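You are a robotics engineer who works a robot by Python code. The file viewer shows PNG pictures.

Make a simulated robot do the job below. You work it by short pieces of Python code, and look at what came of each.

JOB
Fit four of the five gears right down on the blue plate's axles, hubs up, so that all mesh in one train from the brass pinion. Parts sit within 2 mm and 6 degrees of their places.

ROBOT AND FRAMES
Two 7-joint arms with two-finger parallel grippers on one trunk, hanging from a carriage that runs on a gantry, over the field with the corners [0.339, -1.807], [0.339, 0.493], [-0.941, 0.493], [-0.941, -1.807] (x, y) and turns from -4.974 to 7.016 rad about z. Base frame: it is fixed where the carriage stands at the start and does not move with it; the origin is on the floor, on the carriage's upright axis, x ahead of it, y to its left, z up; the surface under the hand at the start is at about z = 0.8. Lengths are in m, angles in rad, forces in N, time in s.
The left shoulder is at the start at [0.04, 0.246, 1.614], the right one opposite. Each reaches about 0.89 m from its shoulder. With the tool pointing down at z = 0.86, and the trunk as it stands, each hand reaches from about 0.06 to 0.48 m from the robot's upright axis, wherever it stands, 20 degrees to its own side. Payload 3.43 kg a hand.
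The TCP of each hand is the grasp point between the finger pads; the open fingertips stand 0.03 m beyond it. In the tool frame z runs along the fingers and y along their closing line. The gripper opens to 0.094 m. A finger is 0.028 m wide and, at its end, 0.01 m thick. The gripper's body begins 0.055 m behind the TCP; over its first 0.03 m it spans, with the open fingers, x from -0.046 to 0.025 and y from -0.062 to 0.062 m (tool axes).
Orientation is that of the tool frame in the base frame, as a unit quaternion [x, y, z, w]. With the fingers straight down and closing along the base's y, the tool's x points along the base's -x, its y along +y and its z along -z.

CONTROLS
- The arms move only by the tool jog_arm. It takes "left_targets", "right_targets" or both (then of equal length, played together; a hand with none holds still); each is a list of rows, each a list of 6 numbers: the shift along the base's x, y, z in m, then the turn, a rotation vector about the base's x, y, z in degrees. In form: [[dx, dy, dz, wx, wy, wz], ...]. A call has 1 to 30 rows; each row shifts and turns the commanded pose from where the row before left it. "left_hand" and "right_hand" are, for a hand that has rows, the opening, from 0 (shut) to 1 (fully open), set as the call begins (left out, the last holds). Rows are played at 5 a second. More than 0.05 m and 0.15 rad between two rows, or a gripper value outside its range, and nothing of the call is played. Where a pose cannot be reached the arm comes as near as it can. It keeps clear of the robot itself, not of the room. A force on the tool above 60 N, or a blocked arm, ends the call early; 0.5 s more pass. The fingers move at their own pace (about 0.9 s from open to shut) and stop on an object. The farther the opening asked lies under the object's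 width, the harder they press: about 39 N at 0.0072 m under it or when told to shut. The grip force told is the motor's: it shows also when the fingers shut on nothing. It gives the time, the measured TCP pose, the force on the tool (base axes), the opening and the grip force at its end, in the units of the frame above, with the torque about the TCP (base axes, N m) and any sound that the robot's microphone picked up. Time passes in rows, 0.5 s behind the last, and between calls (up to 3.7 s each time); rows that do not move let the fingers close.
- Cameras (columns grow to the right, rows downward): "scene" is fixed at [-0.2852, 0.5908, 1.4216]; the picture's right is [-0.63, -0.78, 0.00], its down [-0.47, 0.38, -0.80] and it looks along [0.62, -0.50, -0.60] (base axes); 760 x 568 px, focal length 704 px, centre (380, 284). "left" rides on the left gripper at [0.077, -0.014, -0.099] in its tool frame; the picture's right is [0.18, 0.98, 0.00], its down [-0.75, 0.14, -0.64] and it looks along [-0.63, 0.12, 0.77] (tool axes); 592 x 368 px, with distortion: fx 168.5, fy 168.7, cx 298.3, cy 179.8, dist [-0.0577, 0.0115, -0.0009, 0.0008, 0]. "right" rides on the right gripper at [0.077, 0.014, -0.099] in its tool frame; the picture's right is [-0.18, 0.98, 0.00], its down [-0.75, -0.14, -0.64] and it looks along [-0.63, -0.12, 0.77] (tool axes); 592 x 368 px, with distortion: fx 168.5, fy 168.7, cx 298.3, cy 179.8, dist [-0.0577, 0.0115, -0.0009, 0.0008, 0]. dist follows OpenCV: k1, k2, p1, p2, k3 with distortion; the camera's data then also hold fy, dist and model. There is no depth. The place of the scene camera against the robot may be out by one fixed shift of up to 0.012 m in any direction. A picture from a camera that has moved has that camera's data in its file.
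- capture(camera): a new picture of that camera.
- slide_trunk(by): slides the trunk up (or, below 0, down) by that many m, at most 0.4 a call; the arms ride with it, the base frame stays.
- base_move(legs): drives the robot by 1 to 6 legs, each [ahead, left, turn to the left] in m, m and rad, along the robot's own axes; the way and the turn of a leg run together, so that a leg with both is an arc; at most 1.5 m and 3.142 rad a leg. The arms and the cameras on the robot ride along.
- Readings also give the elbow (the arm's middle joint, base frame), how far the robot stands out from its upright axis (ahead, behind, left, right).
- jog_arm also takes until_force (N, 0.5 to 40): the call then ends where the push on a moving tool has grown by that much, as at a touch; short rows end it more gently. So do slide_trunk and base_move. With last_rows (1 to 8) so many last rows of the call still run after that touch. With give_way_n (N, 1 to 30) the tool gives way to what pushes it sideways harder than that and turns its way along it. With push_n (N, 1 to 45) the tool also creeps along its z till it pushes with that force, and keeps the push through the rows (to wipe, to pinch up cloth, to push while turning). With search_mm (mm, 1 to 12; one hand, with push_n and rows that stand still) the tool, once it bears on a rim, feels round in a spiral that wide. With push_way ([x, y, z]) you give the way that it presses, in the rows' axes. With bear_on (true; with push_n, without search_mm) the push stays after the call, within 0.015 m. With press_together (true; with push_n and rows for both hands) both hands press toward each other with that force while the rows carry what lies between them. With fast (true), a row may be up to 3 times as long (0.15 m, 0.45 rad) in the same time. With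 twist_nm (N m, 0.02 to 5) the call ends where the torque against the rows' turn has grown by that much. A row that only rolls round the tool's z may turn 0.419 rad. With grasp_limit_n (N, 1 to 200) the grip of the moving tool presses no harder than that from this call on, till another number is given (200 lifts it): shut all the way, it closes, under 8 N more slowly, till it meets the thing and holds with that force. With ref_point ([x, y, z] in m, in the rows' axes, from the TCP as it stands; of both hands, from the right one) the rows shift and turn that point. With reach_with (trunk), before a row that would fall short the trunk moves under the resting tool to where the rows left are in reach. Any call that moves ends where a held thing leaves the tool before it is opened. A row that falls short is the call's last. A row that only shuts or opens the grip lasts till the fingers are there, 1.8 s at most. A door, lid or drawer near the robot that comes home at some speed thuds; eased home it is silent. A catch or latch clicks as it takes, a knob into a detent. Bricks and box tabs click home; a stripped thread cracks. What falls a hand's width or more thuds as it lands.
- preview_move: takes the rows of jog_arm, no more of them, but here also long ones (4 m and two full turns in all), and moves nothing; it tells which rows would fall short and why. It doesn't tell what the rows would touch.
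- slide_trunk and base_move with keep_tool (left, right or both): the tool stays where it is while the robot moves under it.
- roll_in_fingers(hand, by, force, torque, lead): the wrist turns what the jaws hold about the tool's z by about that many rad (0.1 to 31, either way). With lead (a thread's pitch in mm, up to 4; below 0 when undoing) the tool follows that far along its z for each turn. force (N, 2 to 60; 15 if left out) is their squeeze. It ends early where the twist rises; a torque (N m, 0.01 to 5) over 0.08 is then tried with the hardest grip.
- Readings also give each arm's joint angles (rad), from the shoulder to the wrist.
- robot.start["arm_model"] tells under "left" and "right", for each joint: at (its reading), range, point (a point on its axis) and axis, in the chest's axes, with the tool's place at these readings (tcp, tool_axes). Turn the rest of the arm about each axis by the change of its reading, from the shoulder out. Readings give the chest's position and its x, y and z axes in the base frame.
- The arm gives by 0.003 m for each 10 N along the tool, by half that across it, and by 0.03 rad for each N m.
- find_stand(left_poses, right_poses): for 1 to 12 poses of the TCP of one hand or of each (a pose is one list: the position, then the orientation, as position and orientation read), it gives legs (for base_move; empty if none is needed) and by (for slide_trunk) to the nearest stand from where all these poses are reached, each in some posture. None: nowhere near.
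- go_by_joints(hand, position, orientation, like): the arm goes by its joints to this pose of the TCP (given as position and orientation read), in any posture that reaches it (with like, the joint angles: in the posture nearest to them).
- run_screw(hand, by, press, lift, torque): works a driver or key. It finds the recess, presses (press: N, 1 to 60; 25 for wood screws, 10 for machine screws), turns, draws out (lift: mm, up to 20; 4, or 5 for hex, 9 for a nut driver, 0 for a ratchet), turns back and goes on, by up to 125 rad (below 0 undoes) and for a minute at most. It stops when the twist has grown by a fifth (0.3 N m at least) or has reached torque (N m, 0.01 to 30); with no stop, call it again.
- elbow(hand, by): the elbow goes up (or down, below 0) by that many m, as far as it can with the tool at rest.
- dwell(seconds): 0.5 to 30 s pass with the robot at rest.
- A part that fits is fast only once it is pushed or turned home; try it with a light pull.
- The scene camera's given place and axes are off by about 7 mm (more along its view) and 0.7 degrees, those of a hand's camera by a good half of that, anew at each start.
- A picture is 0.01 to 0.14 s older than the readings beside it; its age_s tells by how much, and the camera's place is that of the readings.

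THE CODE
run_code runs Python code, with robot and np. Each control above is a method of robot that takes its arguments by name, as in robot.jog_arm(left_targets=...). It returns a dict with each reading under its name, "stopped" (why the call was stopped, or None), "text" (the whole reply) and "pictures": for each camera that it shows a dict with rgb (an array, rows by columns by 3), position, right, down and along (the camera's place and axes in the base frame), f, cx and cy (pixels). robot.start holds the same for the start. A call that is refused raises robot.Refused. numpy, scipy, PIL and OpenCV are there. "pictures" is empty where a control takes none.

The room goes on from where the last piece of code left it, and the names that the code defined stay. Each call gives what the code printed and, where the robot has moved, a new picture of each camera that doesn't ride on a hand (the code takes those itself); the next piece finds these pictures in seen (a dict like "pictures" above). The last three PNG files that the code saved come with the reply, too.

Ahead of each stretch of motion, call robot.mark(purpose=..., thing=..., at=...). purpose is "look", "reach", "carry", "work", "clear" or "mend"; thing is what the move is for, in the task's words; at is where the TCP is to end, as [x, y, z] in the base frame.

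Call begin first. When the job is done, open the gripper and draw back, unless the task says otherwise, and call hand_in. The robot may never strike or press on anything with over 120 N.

Request:
begin()

```text
The code runs in /workdir/runs/start0.
clock: 0.0
left_position: [0.3389, 0.3919, 1.1163]
left_orientation: [0.0, 1.0, 0.0, 0.0]
left_wrist_force: [0.2, 0.0, -0.5]
left_torque: [0.01, 0.03, 0.0]
left_finger_gap: 0.0939
left_finger_force: 0.0
left_joint angles: [-0.162, -0.073, 0.442, 1.922, 0.023, -1.744, -0.469]
left_elbow: [0.0135, 0.2351, 1.2733]
right_position: [0.39, 0.041, 1.1697]
right_orientation: [-0.001, 1.0, 0.0, 0.0]
right_wrist_force: [0.3, 0.3, -0.4]
right_torque: [0.0, -0.02, 0.01]
right_finger_gap: 0.094
right_finger_force: 0.1
right_joint angles: [0.175, -0.103, -0.73, 1.66, 0.141, -1.861, 0.599]
right_elbow: [0.1213, -0.1884, 1.2884]
trunk travel left (down, up): [-0.767, 0.014]
robot x, y, heading: [-0.0025, -0.001, 0.002]
stands out: [0.443, 0.094, 0.454, 0.31]
chest position: [0.0, 0.0006, 1.6142]
chest axes: [[1.0, 0.0, 0.0], [0.0, 1.0, 0.0], [0.0, 0.0, 1.0]]
at 0 s; pictures: scene
```

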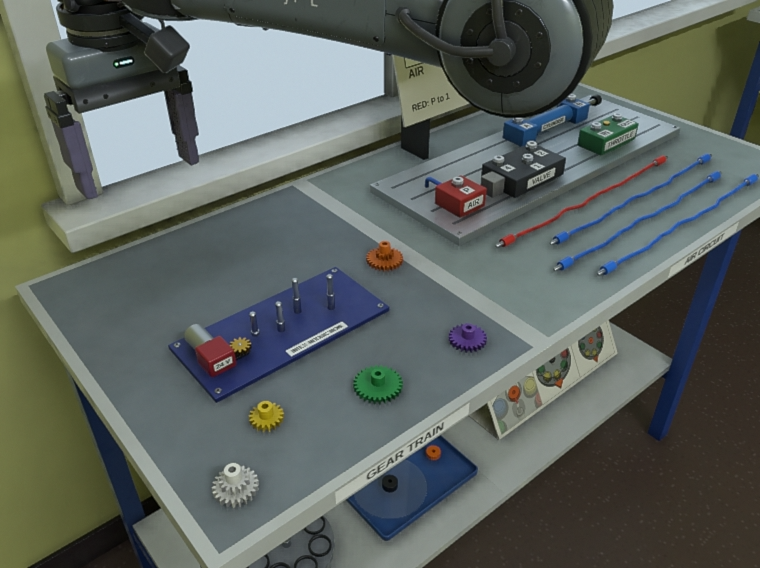

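```python
from PIL import Image
import cv2
print(robot.start.keys())
print(robot.start['text'])
P={}
for c in ['scene','left','right']:
    r=robot.capture(camera=c)
    p=r['pictures'][c]
    P[c]=p
    print(c,{k:v for k,v in p.items() if k!='rgb'})
    Image.fromarray(p['rgb']).save(f'{c}0.png')
im=P['scene']['rgb']
Image.fromarray(im[220:530,140:520]).resize((380*4,310*4),Image.LANCZOS).save('scene_crop.png')
print(robot.start['arm_model'])
```

```text
dict_keys(['stopped', 'text', 'clock', 'left_position', 'left_orientation', 'left_wrist_force', 'left_torque', 'left_finger_gap', 'left_finger_force', 'left_joint angles', 'left_elbow', 'right_position', 'right_orientation', 'right_wrist_force', 'right_torque', 'right_finger_gap', 'right_finger_force', 'right_joint angles', 'right_elbow', 'trunk travel left (down, up)', 'robot x, y, heading', 'stands out', 'chest position', 'chest axes', 'pictures', 'arm_model'])
clock: 0.0
left_position: [0.3389, 0.3919, 1.1163]
left_orientation: [0.0, 1.0, 0.0, 0.0]
left_wrist_force: [0.2, 0.0, -0.5]
left_torque: [0.01, 0.03, 0.0]
left_finger_gap: 0.0939
left_finger_force: 0.0
left_joint angles: [-0.162, -0.073, 0.442, 1.922, 0.023, -1.744, -0.469]
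left_elbow: [0.0135, 0.2351, 1.2733]
right_position: [0.39, 0.041, 1.1697]
right_orientation: [-0.001, 1.0, 0.0, 0.0]
right_wrist_force: [0.3, 0.3, -0.4]
right_torque: [0.0, -0.02, 0.01]
right_finger_gap: 0.094
right_finger_force: 0.1
right_joint angles: [0.175, -0.103, -0.73, 1.66, 0.141, -1.861, 0.599]
right_elbow: [0.1213, -0.1884, 1.2884]
trunk travel left (down, up): [-0.767, 0.014]
robot x, y, heading: [-0.0025, -0.001, 0.002]
stands out: [0.443, 0.094, 0.454, 0.31]
chest position: [0.0, 0.0006, 1.6142]
chest axes: [[1.0, 0.0, 0.0], [0.0, 1.0, 0.0], [0.0, 0.0, 1.0]]
scene {'position': array([-0.2852,  0.5908,  1.4216]), 'right': array([-0.6314, -0.7754,  0.    ]), 'down': array([-0.4677,  0.3808, -0.7976]), 'along': array([ 0.6185, -0.5037, -0.6031]), 'f': 703.8, 'cx': 380.0, 'cy': 284.0, 'age_s': 0.047}
left {'position': array([0.2595, 0.3769, 1.2135]), 'right': array([-0.1841,  0.9829, -0.0014]), 'down': array([0.7523, 0.1418, 0.6434]), 'along': array([ 0.6326,  0.1174, -0.7656]), 'f': 168.5, 'cx': 298.3, 'cy': 179.8, 'fy': 168.7, 'dist': array([-0.0577,  0.0115, -0.0009,  0.0008,  0.    ]), 'model': 'radial', 'age_s': 0.055}
right {'position': array([0.3119, 0.0566, 1.2698]), 'right': array([0.1859, 0.9826, 0.0014]), 'down': array([ 0.7517, -0.1432,  0.6439]), 'along': array([ 0.6328, -0.1186, -0.7651]), 'f': 168.5, 'cx': 298.3, 'cy': 179.8, 'fy': 168.7, 'dist': array([-0.0577,  0.0115, -0.0009,  0.0008,  0.    ]), 'model': 'radial', 'age_s': 0.031}
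{'left': {'at': [-0.16319, -0.07348, 0.44174, 1.92231, 0.02269, -1.74358, -0.46967], 'range': [[-1.15192, 2.96706], [-0.40143, 2.56563], [-2.56563, 2.56563], [0.03491, 2.51327], [-1.46608, 1.46608], [-2.00713, 2.00713], [-3.00197, 3.00197]], 'point': [[0.04, 0.1732, 0.0], [0.04, 0.2462, 0.0], [0.0235, 0.2387, -0.1], [0.0128, 0.2347, -0.3389], [0.2691, 0.3575, -0.3211], [0.3378, 0.3924, -0.3077], [0.3378, 0.3924, -0.3627]], 'axis': [[0.0, -1.0, 0.0], [0.9867, 0.0, -0.1624], [0.162, 0.0734, 0.9841], [0.4326, -0.9016, -0.004], [-0.1533, -0.0779, 0.9851], [0.4527, -0.8917, -0.0001], [0.0, -0.0001, 1.0]], 'slides': [False, False, False, False, False, False, False], 'tcp': [0.3378, 0.3924, -0.4977], 'tool_axes': [[-1.0, -0.0001, 0.0], [-0.0001, 1.0, 0.0001], [0.0, 0.0001, -1.0]]}, 'right': {'at': [0.17488, -0.10332, -0.72902, 1.65911, 0.14137, -1.8607, 0.59865], 'range': [[-1.15192, 2.96706], [-0.40143, 2.56563], [-2.56563, 2.56563], [0.03491, 2.51327], [-1.46608, 1.46608], [-2.00713, 2.00713], [-3.00197, 3.00197]], 'point': [[0.04, -0.1732, 0.0], [0.04, -0.2462, 0.0], [0.0576, -0.2357, -0.0995], [0.1212, -0.1905, -0.3257], [0.328, -0.0013, -0.2755], [0.3899, 0.0409, -0.2532], [0.3899, 0.0409, -0.3082]], 'axis': [[0.0, -1.0, 0.0], [-0.9847, 0.0, -0.1741], [0.1731, 0.1031, -0.9795], [0.6693, -0.7419, 0.0402], [0.2361, 0.1611, -0.9583], [0.5634, -0.8262, 0.0], [0.0, 0.0, -1.0]], 'slides': [False, False, False, False, False, False, False], 'tcp': [0.3899, 0.0409, -0.4432], 'tool_axes': [[-1.0, 0.0001, 0.0], [0.0001, 1.0, 0.0], [0.0, 0.0, -1.0]]}}
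at 0 s; pictures: left0.png, right0.png, scene_crop.png
```

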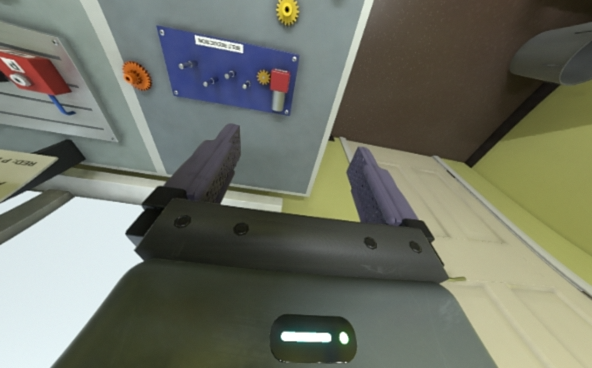

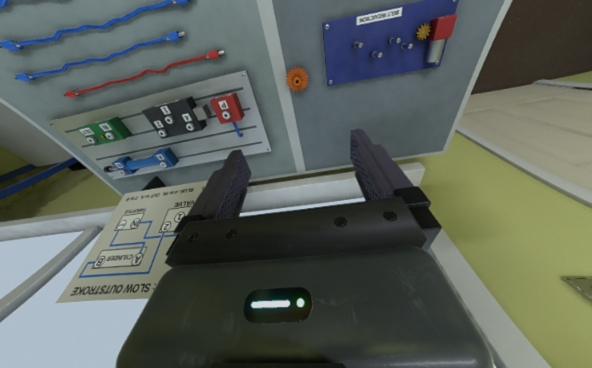

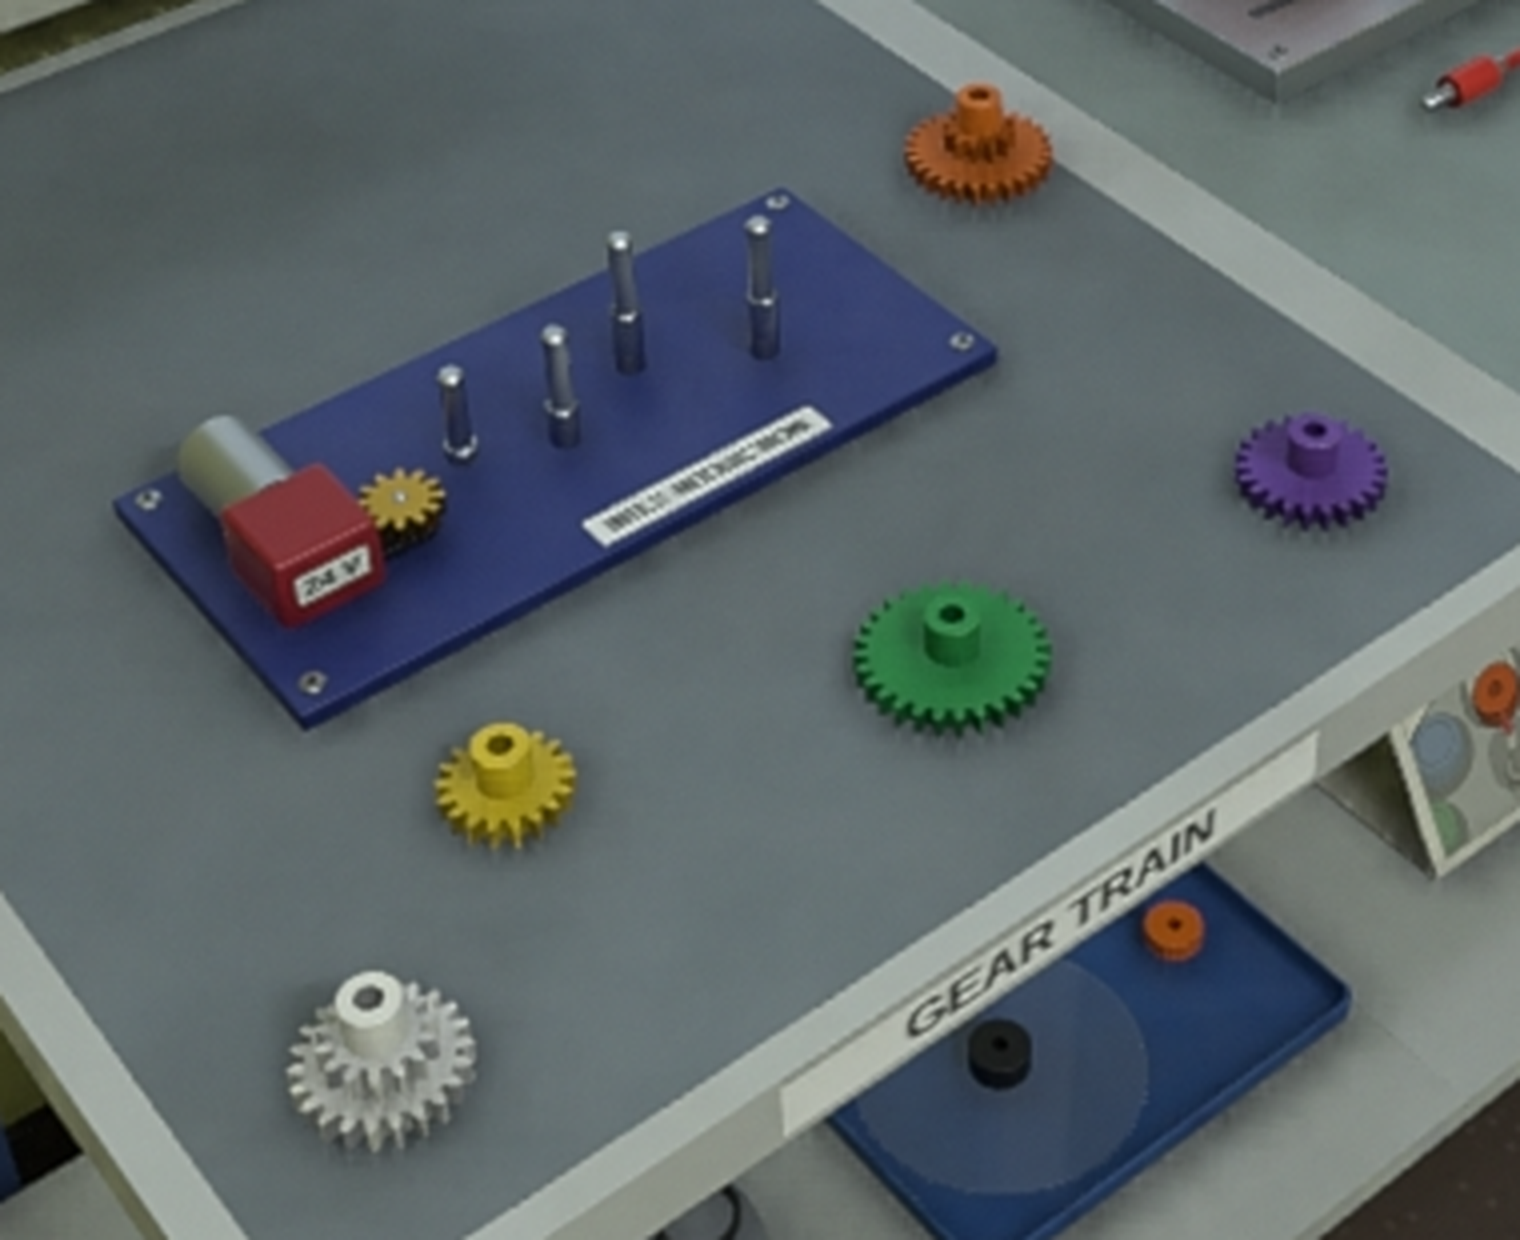

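```python
def avg(c,n=12):
    acc=None
    for i in range(n):
        r=robot.capture(camera=c); p=r['pictures'][c]
        acc=p['rgb'].astype(float) if acc is None else acc+p['rgb']
    p=dict(p); p['rgbf']=acc/n; p['rgb']=np.clip(acc/n+0.5,0,255).astype(np.uint8)
    return p
def K_(p): return np.array([[p['f'],0,p['cx']],[0,p.get('fy',p['f']),p['cy']],[0,0,1.]])
def R_(p):
    R=np.array([p['right'],p['down'],p['along']],float)
    u,s,vt=np.linalg.svd(R); return u@vt
def proj(p,X):
    X=np.atleast_2d(np.array(X,float))
    Xc=(X-p['position'])@R_(p).T
    x=Xc[:,0]/Xc[:,2]; y=Xc[:,1]/Xc[:,2]
    if 'dist' in p:
        k1,k2,p1,p2,k3=p['dist']; r2=x*x+y*y; d=1+k1*r2+k2*r2**2+k3*r2**3
        x,y=x*d+2*p1*x*y+p2*(r2+2*x*x), y*d+p1*(r2+2*y*y)+2*p2*x*y
    return np.c_[p['f']*x+p['cx'],p.get('fy',p['f'])*y+p['cy']]
def ray(p,uv):
    uv=np.array(uv,float).reshape(-1,1,2)
    n=cv2.undistortPointsIter(uv,K_(p),np.array(p.get('dist',np.zeros(5)),float),None,None,(3,50,1e-9)).reshape(-1,2)
    d=np.c_[n,np.ones(len(n))]@R_(p)
    return d/np.linalg.norm(d,axis=1,keepdims=True)
def onz(p,uv,z):
    d=ray(p,uv); t=(z-p['position'][2])/d[:,2]
    return p['position']+d*t[:,None]
def tri(obs):
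    A=np.zeros((3,3));b=np.zeros(3)
    for p,uv in obs:
        d=ray(p,uv)[0]; M=np.eye(3)-np.outer(d,d); A+=M; b+=M@p['position']
    X=np.linalg.solve(A,b)
    return X,[proj(p,X)[0]-uv for p,uv in obs]
def crop(p,x0,y0,w,h,s,name,gamma=1.0):
    im=p['rgb'][y0:y0+h,x0:x0+w]
    if gamma!=1: im=(255*(im/255.)**gamma).astype(np.uint8)
    im=cv2.resize(im,None,fx=s,fy=s,interpolation=cv2.INTER_CUBIC)
    if name: Image.fromarray(im).save(name)
    return im
np.set_printoptions(precision=4,suppress=True,linewidth=160)
S0=avg('scene');L0=avg('left');R0=avg('right')
print(robot.capture(camera='scene')['text'])
print(np.abs(S0['rgbf']-P['scene']['rgb']).mean())
crop(S0,205,260,150,110,10,'a.png',0.8)
crop(L0,110,0,200,125,7,'b.png')
crop(R0,275,0,200,105,7,'c.png',0.8)
```

```text
taken
0.6361615600032947
at 0 s; pictures: a.png, b.png, c.png
```

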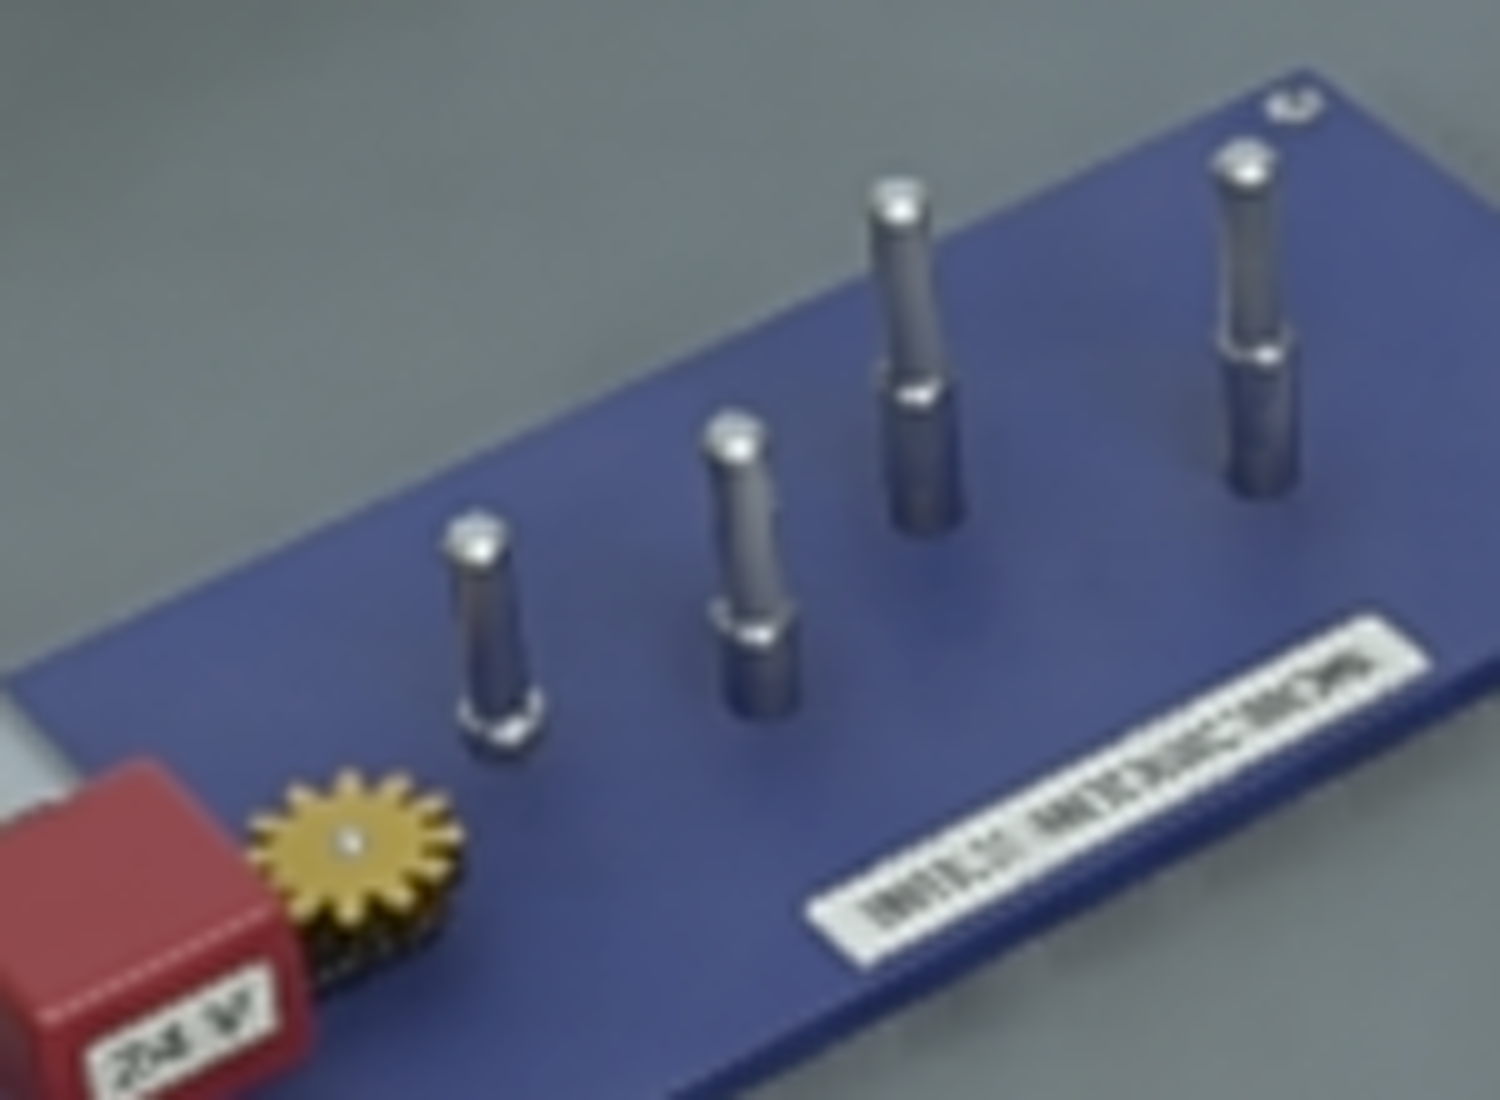

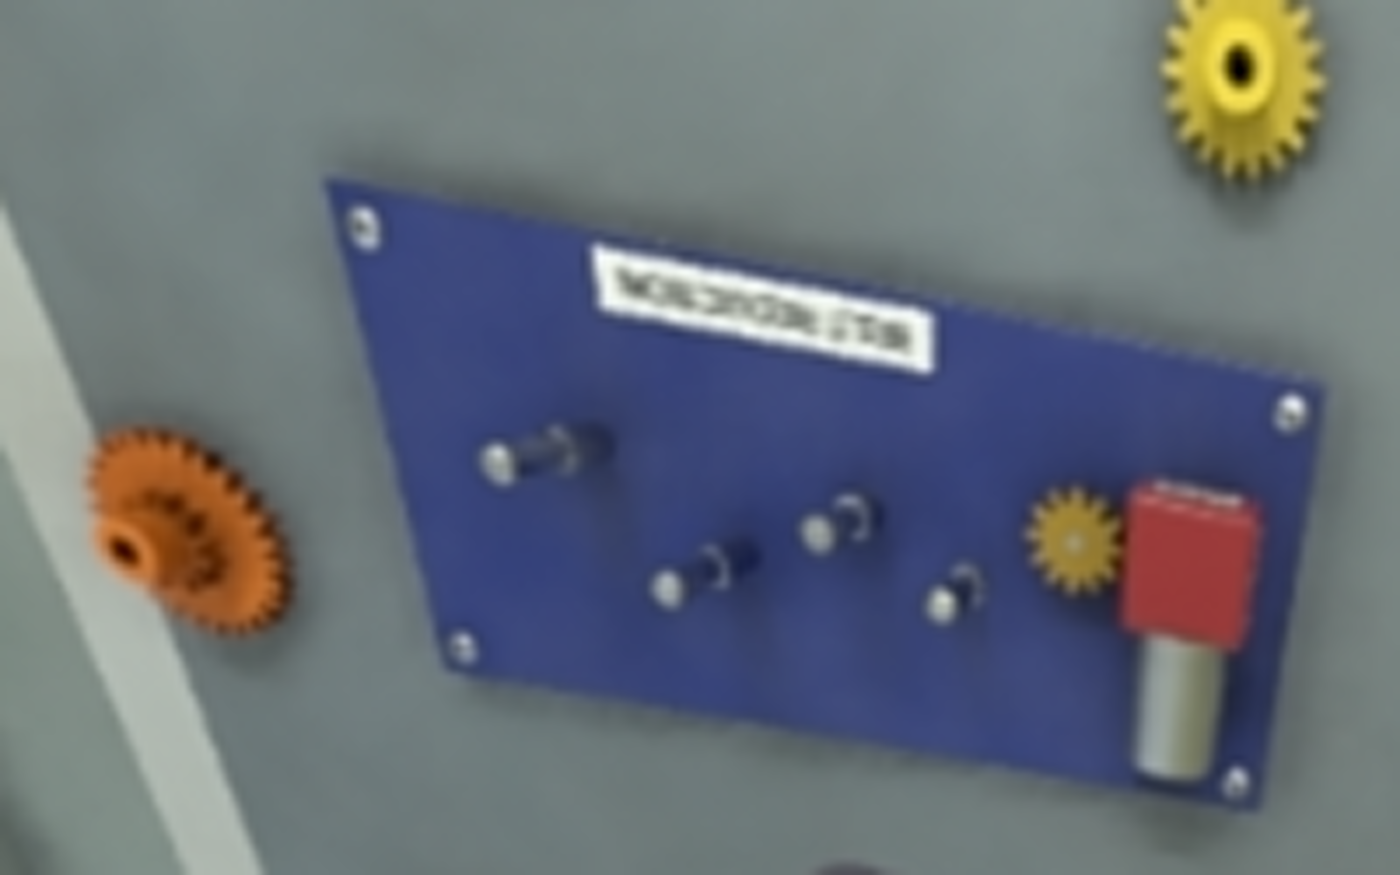

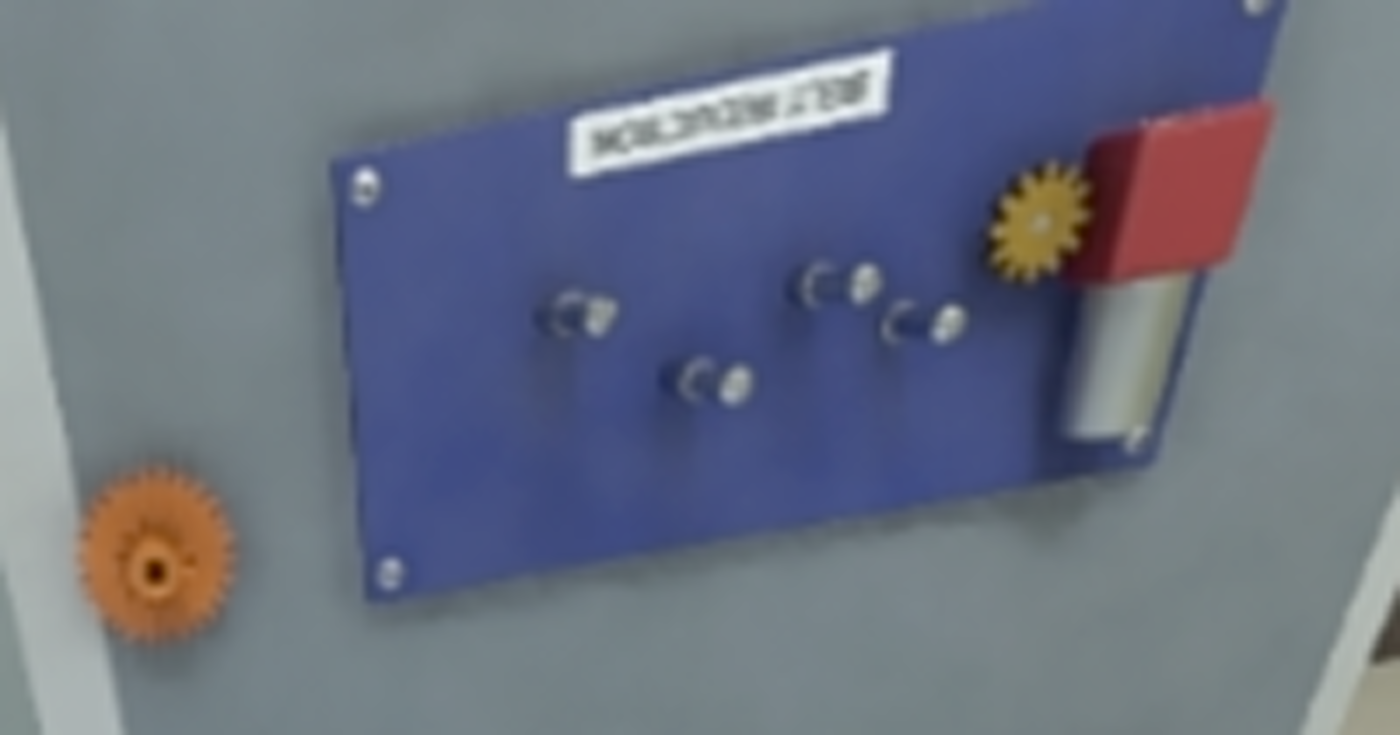

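```python
def cv(x0,y0,s): return lambda X,Y: np.array([x0+X/s,y0+Y/s])
a=cv(205,260,10); b=cv(110,0,7); c=cv(275,0,7); s4=cv(140,220,4)
F={
'A1':(a(476,538),b(941,604),c(949,324)),
'A2':(a(735,435),b(818,535),c(865,284)),
'A3':(a(898,200),b(668,589),c(736,386)),
'A4':(a(1245,162),b(498,463),c(601,316)),
'pin':(a(350,842),b(1075,542),c(1041,222)),
'sFR':(a(1294,105),b(462,647),c(391,574)),
'sNR':(s4(962,342),b(364,228),c(365,187)),
'sNL':(s4(313,682),b(1291,412),None),
'sFL':(s4(148,498),b(1236,781),None),
'orange':(s4(979,94),b(124,551),c(155,570)),
'yellow':(s4(499,744),b(1239,65),None),
}
X0={}
for k,v in F.items():
    X,res=tri([(p,uv) for p,uv in zip((S0,L0,R0),v) if uv is not None]); X0[k]=X
    print(k,X,np.round(res,1).tolist())
ks=['pin','A1','A2','A3','A4']
for i in range(4): print(ks[i],ks[i+1],np.linalg.norm((X0[ks[i]]-X0[ks[i+1]])[:2]))
for k,uv,z in [('white',s4(369,997),.84),('green',s4(951,613),.83),('purple',s4(1315,429),.83)]:
    print(k,onz(S0,uv,z))
ims=[crop(S0,x-32,y-32,64,64,10,None,0.8) for x,y in [(235,484),(266,416),(378,384),(468,337),(385,256),(240,347)]]
Image.fromarray(np.vstack([np.hstack(ims[:3]),np.hstack(ims[3:])])).save('a.png')
```

```text
A1 [0.3521 0.2813 0.8485] [[-0.3, 2.6], [-1.8, 3.2], [1.3, -2.9]]
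A2 [0.338  0.2508 0.8583] [[-0.5, 2.7], [-2.0, 3.3], [1.2, -2.9]]
A3 [0.3556 0.2133 0.8679] [[-0.3, 2.7], [-1.8, 3.2], [0.8, -2.6]]
A4 [0.3324 0.1744 0.8691] [[-0.6, 2.7], [-1.8, 3.6], [0.6, -3.0]]
pin [0.3334 0.3141 0.8285] [[-0.8, 2.5], [-2.1, 2.9], [1.6, -3.1]]
sFR [0.3969 0.1208 0.8172] [[0.0, 2.6], [-1.5, 2.9], [0.4, -2.0]]
sNR [0.2923 0.1208 0.8174] [[-0.7, 2.6], [-1.7, 3.6], [0.4, -3.1]]
sNL [0.2849 0.3721 0.8267] [[-1.4, 0.3], [-0.7, -0.5]]
sFL [0.386  0.3729 0.8289] [[-0.3, 0.0], [-0.1, -0.1]]
orange [0.3774 0.0424 0.8412] [[-0.1, 2.6], [-1.7, 3.0], [0.2, -1.9]]
yellow [0.2193 0.3483 0.8385] [[-1.7, 0.5], [-1.0, -0.8]]
pin A1 0.03774741512974832
A1 A2 0.03361503067033932
A2 A3 0.04143317491675172
A3 A4 0.045246652592056964
white [[0.164  0.4187 0.84  ]]
green [[0.1862 0.2104 0.83  ]]
purple [[0.1776 0.0664 0.83  ]]
at 0 s; pictures: a.png
```

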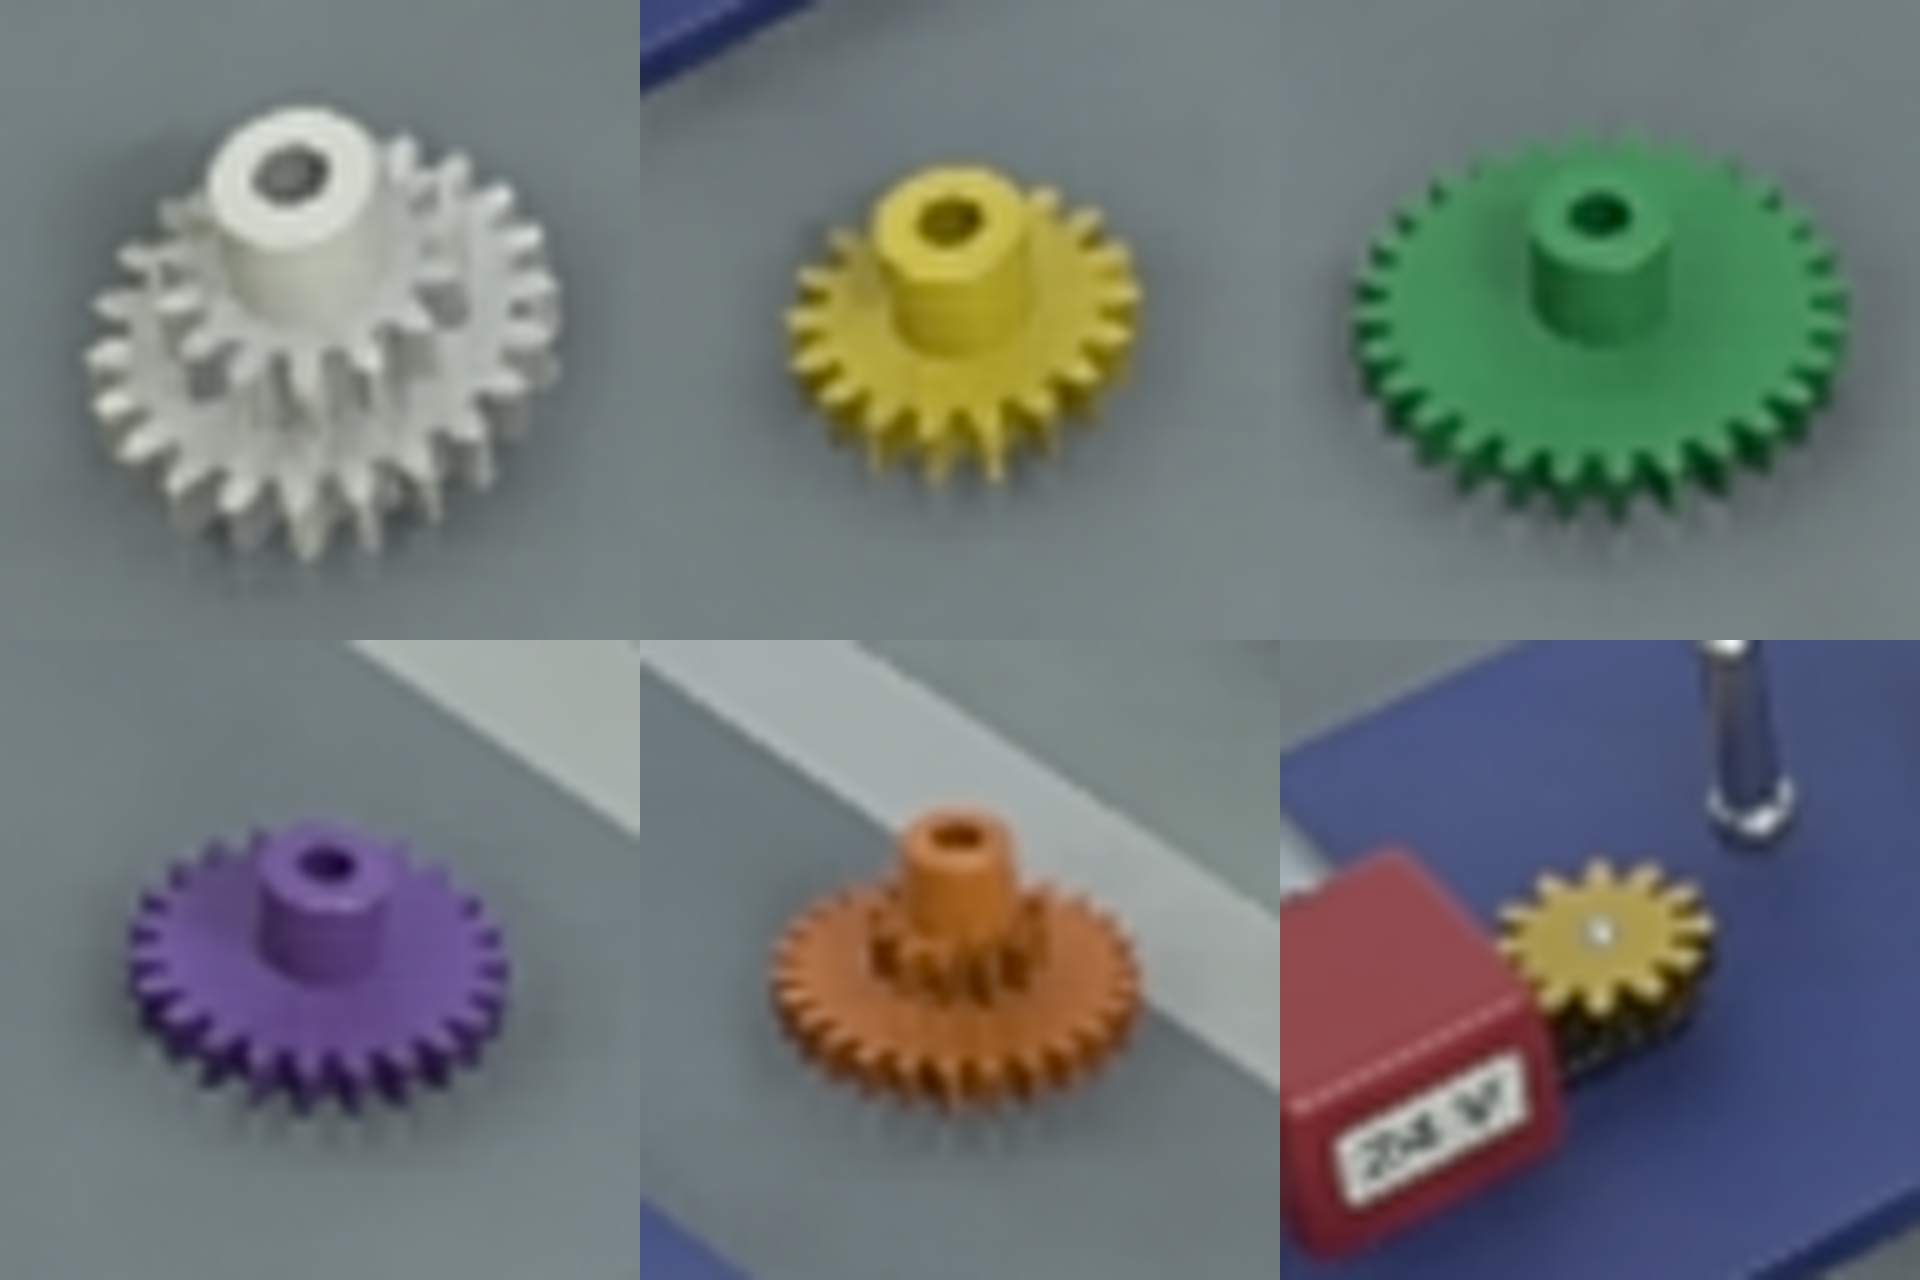

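```python
from scipy.optimize import least_squares
from scipy.spatial.transform import Rotation as Rot
def adj(p,d):
    # d: shift (cam axes, m), rotvec (cam axes)
    R=R_(p); q=dict(p)
    q['position']=np.array(p['position'])+R.T@d[:3]
    R2=Rot.from_rotvec(d[3:6]).as_matrix()@R
    q['right'],q['down'],q['along']=R2
    return q
F.update({'cNR':(s4(997,350),b(325,177),c(332,160)),'cFR':(a(1305,66),b(447,669),c(368,600)),'cNL':(s4(303,716),b(1327,385),None),'cFL':(s4(113,502),b(1260,811),c(1155,463)),
 'l1':(a(803,908),b(933,374),c(888,113)),'l2':(a(864,970),b(935,311),c(894,48)),'l3':(a(1435,663),b(591,243),c(569,117)),'l4':(a(1372,612),b(601,309),c(572,179))})
names=list(F)
flat=['sFR','sNR','sNL','sFL']; flat2=['cNR','cFR','cNL','cFL','l1','l2','l3','l4']
for k in names:
    if k not in X0: X0[k]=tri([(p,uv) for p,uv in zip((S0,L0,R0),F[k]) if uv is not None])[0]
def resid(x):
    cams=[adj(p,x[6*i:6*i+6]) for i,p in enumerate((S0,L0,R0))]
    Xs=dict(zip(names,x[18:].reshape(-1,3)))
    r=[]
    for k in names:
        for p,uv in zip(cams,F[k]):
            if uv is not None: r+=list((proj(p,Xs[k])[0]-uv)/0.3)
    r+=list(x[0:3]/[.006,.006,.008])+list(x[3:6]/.008)
    for i in (1,2): r+=list(x[6*i:6*i+3]/.003)+list(x[6*i+3:6*i+6]/.006)
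    for fl in (flat,flat2):
        z=np.array([Xs[k][2] for k in fl]); r+=list((z-z.mean())/.0002)
    return np.array(r)
x0=np.r_[np.zeros(18),np.array([X0[k] for k in names]).ravel()]
sol=least_squares(resid,x0,x_scale=0.001)
print(sol.cost, sol.x[:18].reshape(3,6))
X1=dict(zip(names,sol.x[18:].reshape(-1,3)))
for k in names: print(k,X1[k])
for i in range(4): print(ks[i],ks[i+1],np.linalg.norm((X1[ks[i]]-X1[ks[i+1]])[:2]))
S1=adj(S0,sol.x[:6]); L1=adj(L0,sol.x[6:12]); R1=adj(R0,sol.x[12:18])
def rect(p,cx,cy,z,half=0.04,n=480,off=0.5):
    g=np.linspace(-half,half,n)
    # picture: up = +x, left = +y
    XX=cx-g[:,None]+0*g[None,:]; YY=cy-g[None,:]+0*g[:,None]
    uv=proj(p,np.c_[XX.ravel(),YY.ravel(),np.full(n*n,z)])-off
    return cv2.remap(p['rgb'],uv[:,0].reshape(n,n).astype(np.float32),uv[:,1].reshape(n,n).astype(np.float32),cv2.INTER_CUBIC)
hubs={'white':cv(203,452,10)(291,176),'yellow':cv(234,384,10)(948-640,221),'green':cv(346,352,10)(1598-1280,214),'purple':cv(436,305,10)(326,864-640),'orange':cv(353,224,10)(957-640,836-640)}
zy=X1['yellow'][2]; zo=X1['orange'][2]
G={}
ims=[]
for k,uv in hubs.items():
    G[k]=onz(S1,uv,zo if k in('white','orange') else zy)[0]; print(k,G[k])
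    ims.append(rect(S1,G[k][0],G[k][1],zy-0.016))
ims.append(rect(S1,*X1['pin']))
Image.fromarray(np.vstack([np.hstack(ims[:3]),np.hstack(ims[3:])])).save('a.png')
```

```text
19.250369220811965 [[-0.0044  0.0033 -0.0004  0.0041 -0.0034 -0.0053]
 [-0.0016  0.0013  0.0028  0.0044  0.0008  0.0048]
 [-0.0007 -0.0012 -0.0036 -0.0022 -0.0054  0.0048]]
A1 [0.3514 0.2831 0.8463]
A2 [0.3374 0.2524 0.8559]
A3 [0.3551 0.2147 0.8652]
A4 [0.3322 0.1754 0.8658]
pin [0.3325 0.3158 0.8263]
sFR [0.3974 0.1216 0.8132]
sNR [0.2923 0.1212 0.8132]
sNL [0.2915 0.3713 0.8132]
sFL [0.3967 0.3718 0.8132]
orange [0.3784 0.0421 0.8361]
yellow [0.2239 0.3474 0.8265]
cNR [0.2836 0.1129 0.8115]
cFR [0.4054 0.1136 0.8117]
cNL [0.283  0.3798 0.8116]
cFL [0.4049 0.3805 0.8116]
l1 [0.3    0.2716 0.8118]
l2 [0.2859 0.2716 0.8117]
l3 [0.2863 0.1807 0.8117]
l4 [0.3003 0.1811 0.8117]
pin A1 0.03775703554287268
A1 A2 0.03375906676408421
A2 A3 0.041576647794867846
A3 A4 0.045525760588954106
white [0.1626 0.4237 0.8361]
yellow [0.2238 0.3476 0.8265]
green [0.1827 0.2159 0.8265]
purple [0.1729 0.0731 0.8265]
orange [0.3782 0.0423 0.8361]
at 0 s; pictures: a.png
```

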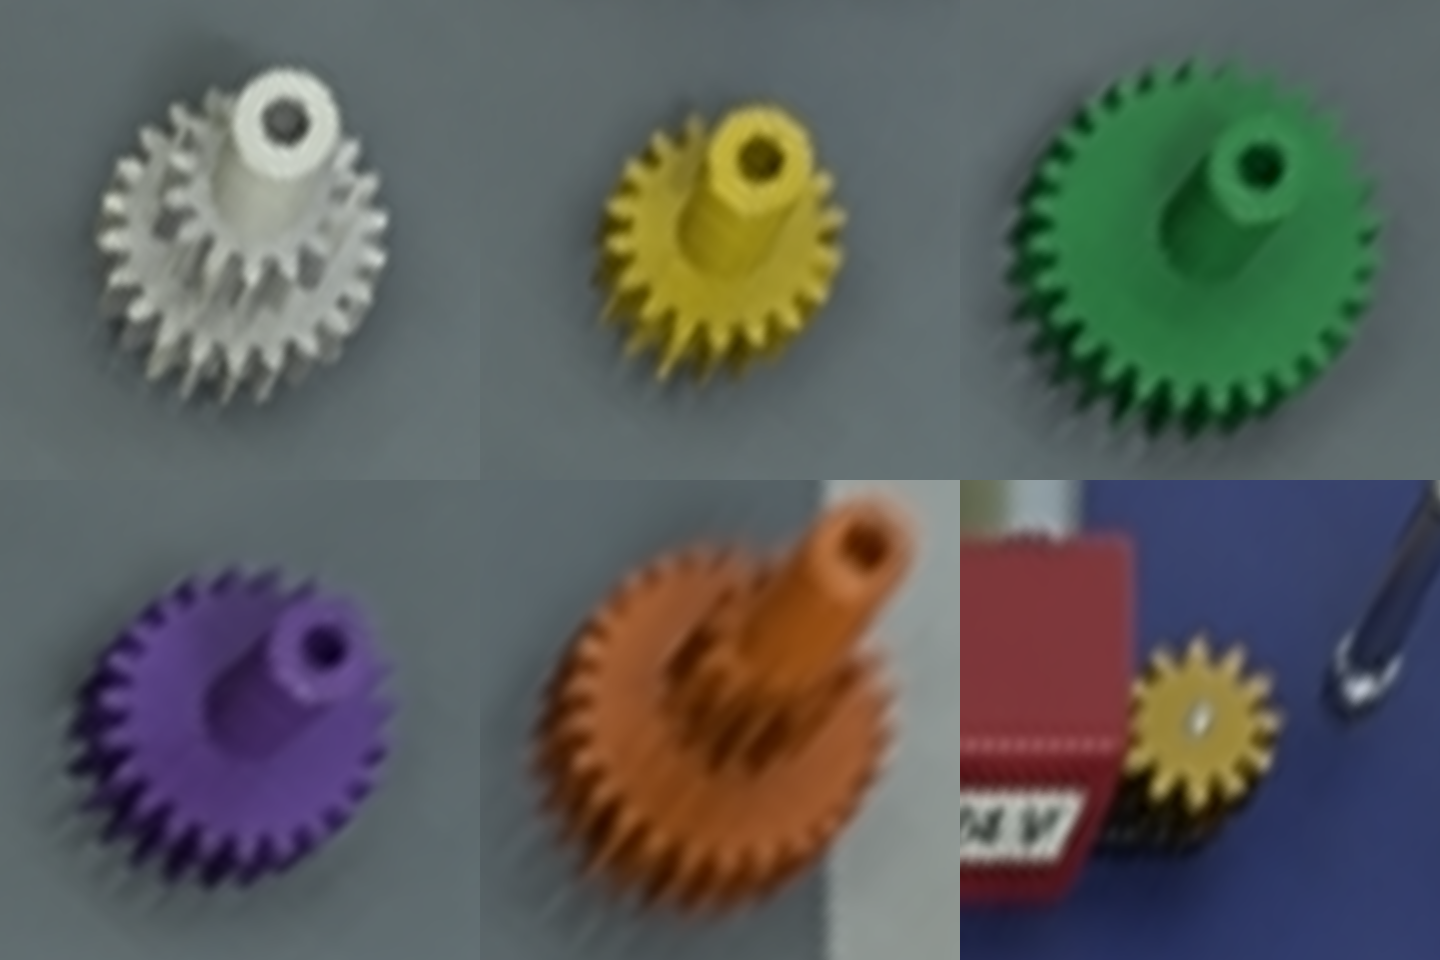

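```python
from scipy.ndimage import map_coordinates
def samp(p,X,off=0.5):
    uv=proj(p,X)-off
    im=p.get('rgbf',p['rgb'].astype(float))
    return np.stack([map_coordinates(im[...,i],[uv[:,1],uv[:,0]],order=1,mode='nearest') for i in range(3)],1)
th=np.linspace(0,2*np.pi,360,endpoint=False)
def ring(p,c,r,off=0.5):
    return samp(p,np.c_[c[0]+r*np.cos(th),c[1]+r*np.sin(th),np.full(len(th),c[2])],off)
def count(p,c,Ns):
    out=[]
    for N in Ns:
        best=(0,)
        for dx in np.arange(-2,2.1,0.5):
            for dy in np.arange(-2,2.1,0.5):
                v=ring(p,(c[0]+dx/1e3,c[1]+dy/1e3,c[2]),N/1e3).max(1)
                h=(v*np.exp(1j*N*th)).mean()
                if abs(h)>best[0]: best=(round(abs(h),1),N,dx,dy,round(np.degrees(np.angle(h))/N,1))
        out.append(best)
    return [tuple(float(t) for t in o) for o in sorted(out,reverse=True)[:3]]
for k,Ns,z in [('white',range(19,26),.8105),('white',range(11,19),.8205),('yellow',range(15,22),.8105),('green',range(25,32),.8105),('purple',range(20,28),.8105),('orange',range(23,30),.8105),('orange',range(9,16),.8205)]:
    print(k,count(S1,(G[k][0],G[k][1],z),Ns))
print('pin',count(S1,X1['pin'],range(10,15)))
print('orangeR',count(R1,(G['orange'][0],G['orange'][1],.8105),range(23,30)))
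print('orangeL',count(L1,(G['orange'][0],G['orange'][1],.8105),range(23,30)))
def quat(yaw): return (Rot.from_euler('z',yaw,degrees=True)*Rot.from_quat([0,1,0,0])).as_quat().tolist()
poses=[[G[k][0],G[k][1],G[k][2]+0.017]+quat(0) for k in ['orange','white','green','yellow']]+[[X1[k][0],X1[k][1],0.87]+quat(30) for k in ['A1','A4']]
print(robot.find_stand(left_poses=poses)['text'])
print('sign',tri([(S0,np.array([428,159.])),(L0,np.array([68,140.]))]))
```

```text
white [(17.4, 22.0, 1.5, -1.0, -3.7), (13.7, 21.0, 1.0, 1.0, 8.4), (12.5, 20.0, -0.5, 0.5, -1.0)]
white [(13.7, 13.0, 0.0, 0.0, 9.2), (11.8, 15.0, 2.0, -1.5, 3.6), (11.5, 12.0, 0.0, 1.5, 3.3)]
yellow [(14.4, 18.0, 1.5, -1.0, -3.3), (10.8, 16.0, -1.0, 0.0, -0.9), (10.6, 17.0, 0.5, 0.5, -10.4)]
green [(9.3, 28.0, 1.0, -1.5, 3.5), (8.9, 27.0, 0.0, -0.5, -1.4), (7.3, 26.0, -1.0, 0.5, -6.7)]
purple [(7.0, 22.0, 0.5, -0.5, 0.9), (5.9, 23.0, 1.5, -1.5, 6.9), (5.8, 21.0, 1.0, 1.0, -2.1)]
orange [(5.3, 25.0, 1.5, -1.5, -6.9), (4.4, 26.0, 2.0, -2.0, -1.5), (4.4, 24.0, 1.5, 0.0, 4.7)]
orange [(2.4, 11.0, 0.5, -0.5, 0.7), (2.3, 12.0, 0.5, -2.0, 6.3), (2.3, 10.0, 1.5, 0.5, -5.2)]
pin [(17.5, 12.0, -0.5, 0.5, 0.2), (13.2, 11.0, -1.0, -1.0, 10.3), (11.9, 13.0, -0.5, 2.0, -7.1)]
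orangeR [(1.6, 26.0, 1.5, -0.5, -1.1), (1.4, 25.0, 0.5, 1.0, -6.6), (1.3, 24.0, -1.0, 1.0, 0.8)]
orangeL [(4.1, 25.0, 1.0, -1.0, -5.8), (3.5, 26.0, 0.0, -2.0, -3.6), (3.5, 24.0, -0.5, -1.0, 0.8)]
legs: [[0.075, -0.075, 0.0]]
by: -0.1
sign (array([ 0.5674, -0.2153,  0.8194]), [array([-0.9699,  2.6281]), array([-2.6694,  0.7192])])
at 0 s; pictures: scene
```

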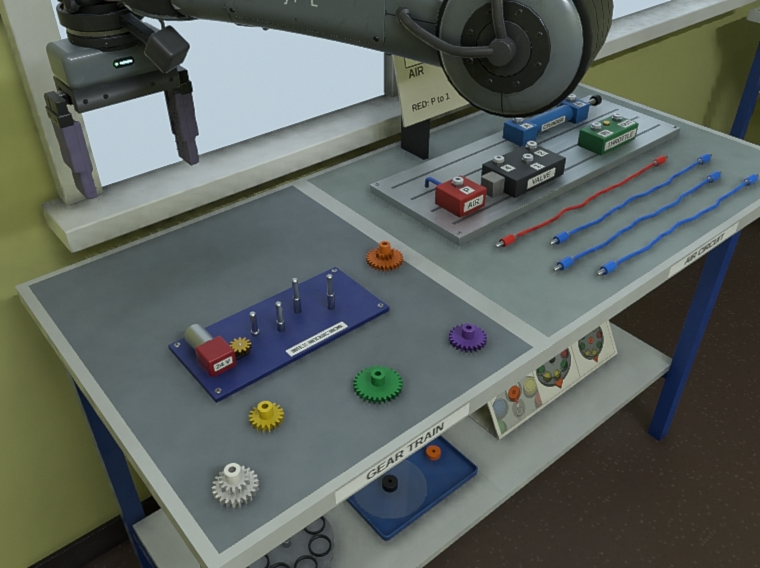

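```python
AM=robot.start['arm_model']
def fk(side,q):
    m=AM[side]; R=np.eye(3); t=np.zeros(3); pts=[]
    for i in range(7):
        pt=np.array(m['point'][i]); pts.append(R@pt+t)
        Ri=Rot.from_rotvec(np.array(m['axis'][i])*(q[i]-m['at'][i])).as_matrix()
        t=R@(pt-Ri@pt)+t; R=R@Ri
    return R@np.array(m['tcp'])+t, R@np.array(m['tool_axes']).T, pts
def ik(side,pos,yaw,chest,q0=None):
    m=AM[side]; lo,hi=np.array(m['range']).T; Rt=Rot.from_quat(quat(yaw)).as_matrix()
    q0=np.array(m['at']) if q0 is None else q0
    def f(q):
        p,R,_=fk(side,q); return np.r_[(p+chest-pos)*1000,Rot.from_matrix(R@Rt.T).as_rotvec()*300,0.3*((q-(lo+hi)/2)/((hi-lo)/2))**4]
    s=least_squares(f,q0,bounds=(lo,hi)); return s.x.round(2),round(np.linalg.norm(s.fun[:6]),1),(fk(side,s.x)[2][3]+chest).round(3)
for dz in(-0.1,-0.15,-0.2):
    print(dz)
    for ps,n in zip(poses,['or','wh','gr','ye','A1','A4']):
        print(n,ik('left',np.array(ps[:3]),0,np.array([0,0,1.614+dz])))
    print('right A1',ik('right',np.array(poses[4][:3]),0,np.array([0,0,1.614+dz])))
for ps in poses: print(robot.find_stand(left_poses=[ps])['text'].replace('\n',' '))
print(robot.preview_move(left_targets=[[0.04,-0.35,-0.263,0,0,0]],right_targets=[[-0.08,-0.3,0,0,0,0]])['text'])
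```

```text
-0.1
or (array([ 0.33,  0.13, -0.85,  1.09, -0.78, -1.09,  1.52]), np.float64(0.0), array([0.169, 0.267, 1.2  ]))
wh (array([-0.59,  0.25,  0.4 ,  1.61, -0.79, -0.97,  0.47]), np.float64(0.0), array([-0.116,  0.341,  1.227]))
gr (array([-0.11,  0.73, -0.93,  1.7 , -0.56, -0.95,  1.55]), np.float64(0.0), array([0.028, 0.453, 1.244]))
ye (array([-0.22,  0.83, -0.58,  1.59, -0.7 , -0.73,  1.39]), np.float64(0.0), array([0.013, 0.485, 1.273]))
A1 (array([-0.09,  0.29, -0.08,  1.43, -0.85, -1.19,  0.93]), np.float64(0.0), array([0.041, 0.342, 1.188]))
A4 (array([-0.03,  0.31, -0.42,  1.48, -0.82, -1.21,  1.23]), np.float64(0.0), array([0.057, 0.336, 1.186]))
right A1 (array([ 0.41, -0.4 , -1.1 ,  0.68, -0.35, -1.05,  1.47]), np.float64(80.9), array([ 0.173, -0.088,  1.244]))
-0.15
or (array([ 0.19,  0.09, -0.6 ,  1.3 , -0.85, -1.33,  1.42]), np.float64(0.0), array([0.13 , 0.258, 1.136]))
wh (array([-0.68,  0.48,  0.29,  1.78, -0.99, -0.88,  0.93]), np.float64(0.0), array([-0.123,  0.412,  1.216]))
gr (array([-0.18,  0.77, -0.8 ,  1.88, -0.76, -1.04,  1.69]), np.float64(0.0), array([0.016, 0.465, 1.205]))
ye (array([-0.33,  0.85, -0.4 ,  1.76, -0.88, -0.8 ,  1.49]), np.float64(0.0), array([-0.007,  0.494,  1.235]))
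A1 (array([-0.16,  0.07,  0.19,  1.63, -0.86, -1.44,  0.68]), np.float64(0.0), array([0.017, 0.277, 1.126]))
A4 (array([-0.17,  0.12, -0.16,  1.67, -0.8 , -1.44,  0.97]), np.float64(0.0), array([0.013, 0.283, 1.127]))
right A1 (array([ 0.41, -0.4 , -1.06,  0.78, -0.42, -1.18,  1.51]), np.float64(65.8), array([ 0.175, -0.089,  1.194]))
-0.2
or (array([ 0.01, -0.  , -0.53,  1.56, -0.05, -1.57,  0.59]), np.float64(0.0), array([0.069, 0.229, 1.075]))
wh (array([-0.27, -0.34,  0.72,  1.95,  1.02, -1.49, -1.79]), np.float64(0.0), array([-0.023,  0.153,  1.093]))
gr (array([-0.57,  0.37, -0.16,  2.04, -0.93, -1.3 ,  1.26]), np.float64(0.0), array([-0.105,  0.363,  1.129]))
ye (array([-0.43, -0.25,  0.33,  1.96,  0.69, -1.45, -1.09]), np.float64(0.0), array([-0.07 ,  0.173,  1.101]))
A1 (array([-0.2 ,  0.05, -0.06,  1.81,  0.66, -1.62, -0.59]), np.float64(0.0), array([0.003, 0.259, 1.076]))
A4 (array([-0.23,  0.12, -0.38,  1.86,  0.54, -1.61, -0.14]), np.float64(0.0), array([-0.007,  0.274,  1.078]))
right A1 (array([ 0.39, -0.4 , -1.01,  0.91, -0.45, -1.31,  1.51]), np.float64(57.0), array([ 0.171, -0.089,  1.142]))
legs: [[0.075, -0.075, 0.0]] by: -0.1
legs: [] by: -0.1
legs: [] by: -0.1
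legs: [] by: -0.1
legs: [] by: -0.1
legs: [] by: -0.1
left hand would fall short: row 1 (row 1: the arm would meet the robot's body; short by 0.012 m and 0.0 rad; the last pose is in reach with the trunk moved by -0.05 m; with reach_with the robot looks for a place from which the rows are in reach)
right hand would fall short: row 1 (row 1: the arm would meet the robot's body; short by 0.099 m and 0.0 rad; another posture of the arm reaches the last pose; with reach_with the robot looks for a place from which the rows are in reach)
at 0 s; pictures: scene
```

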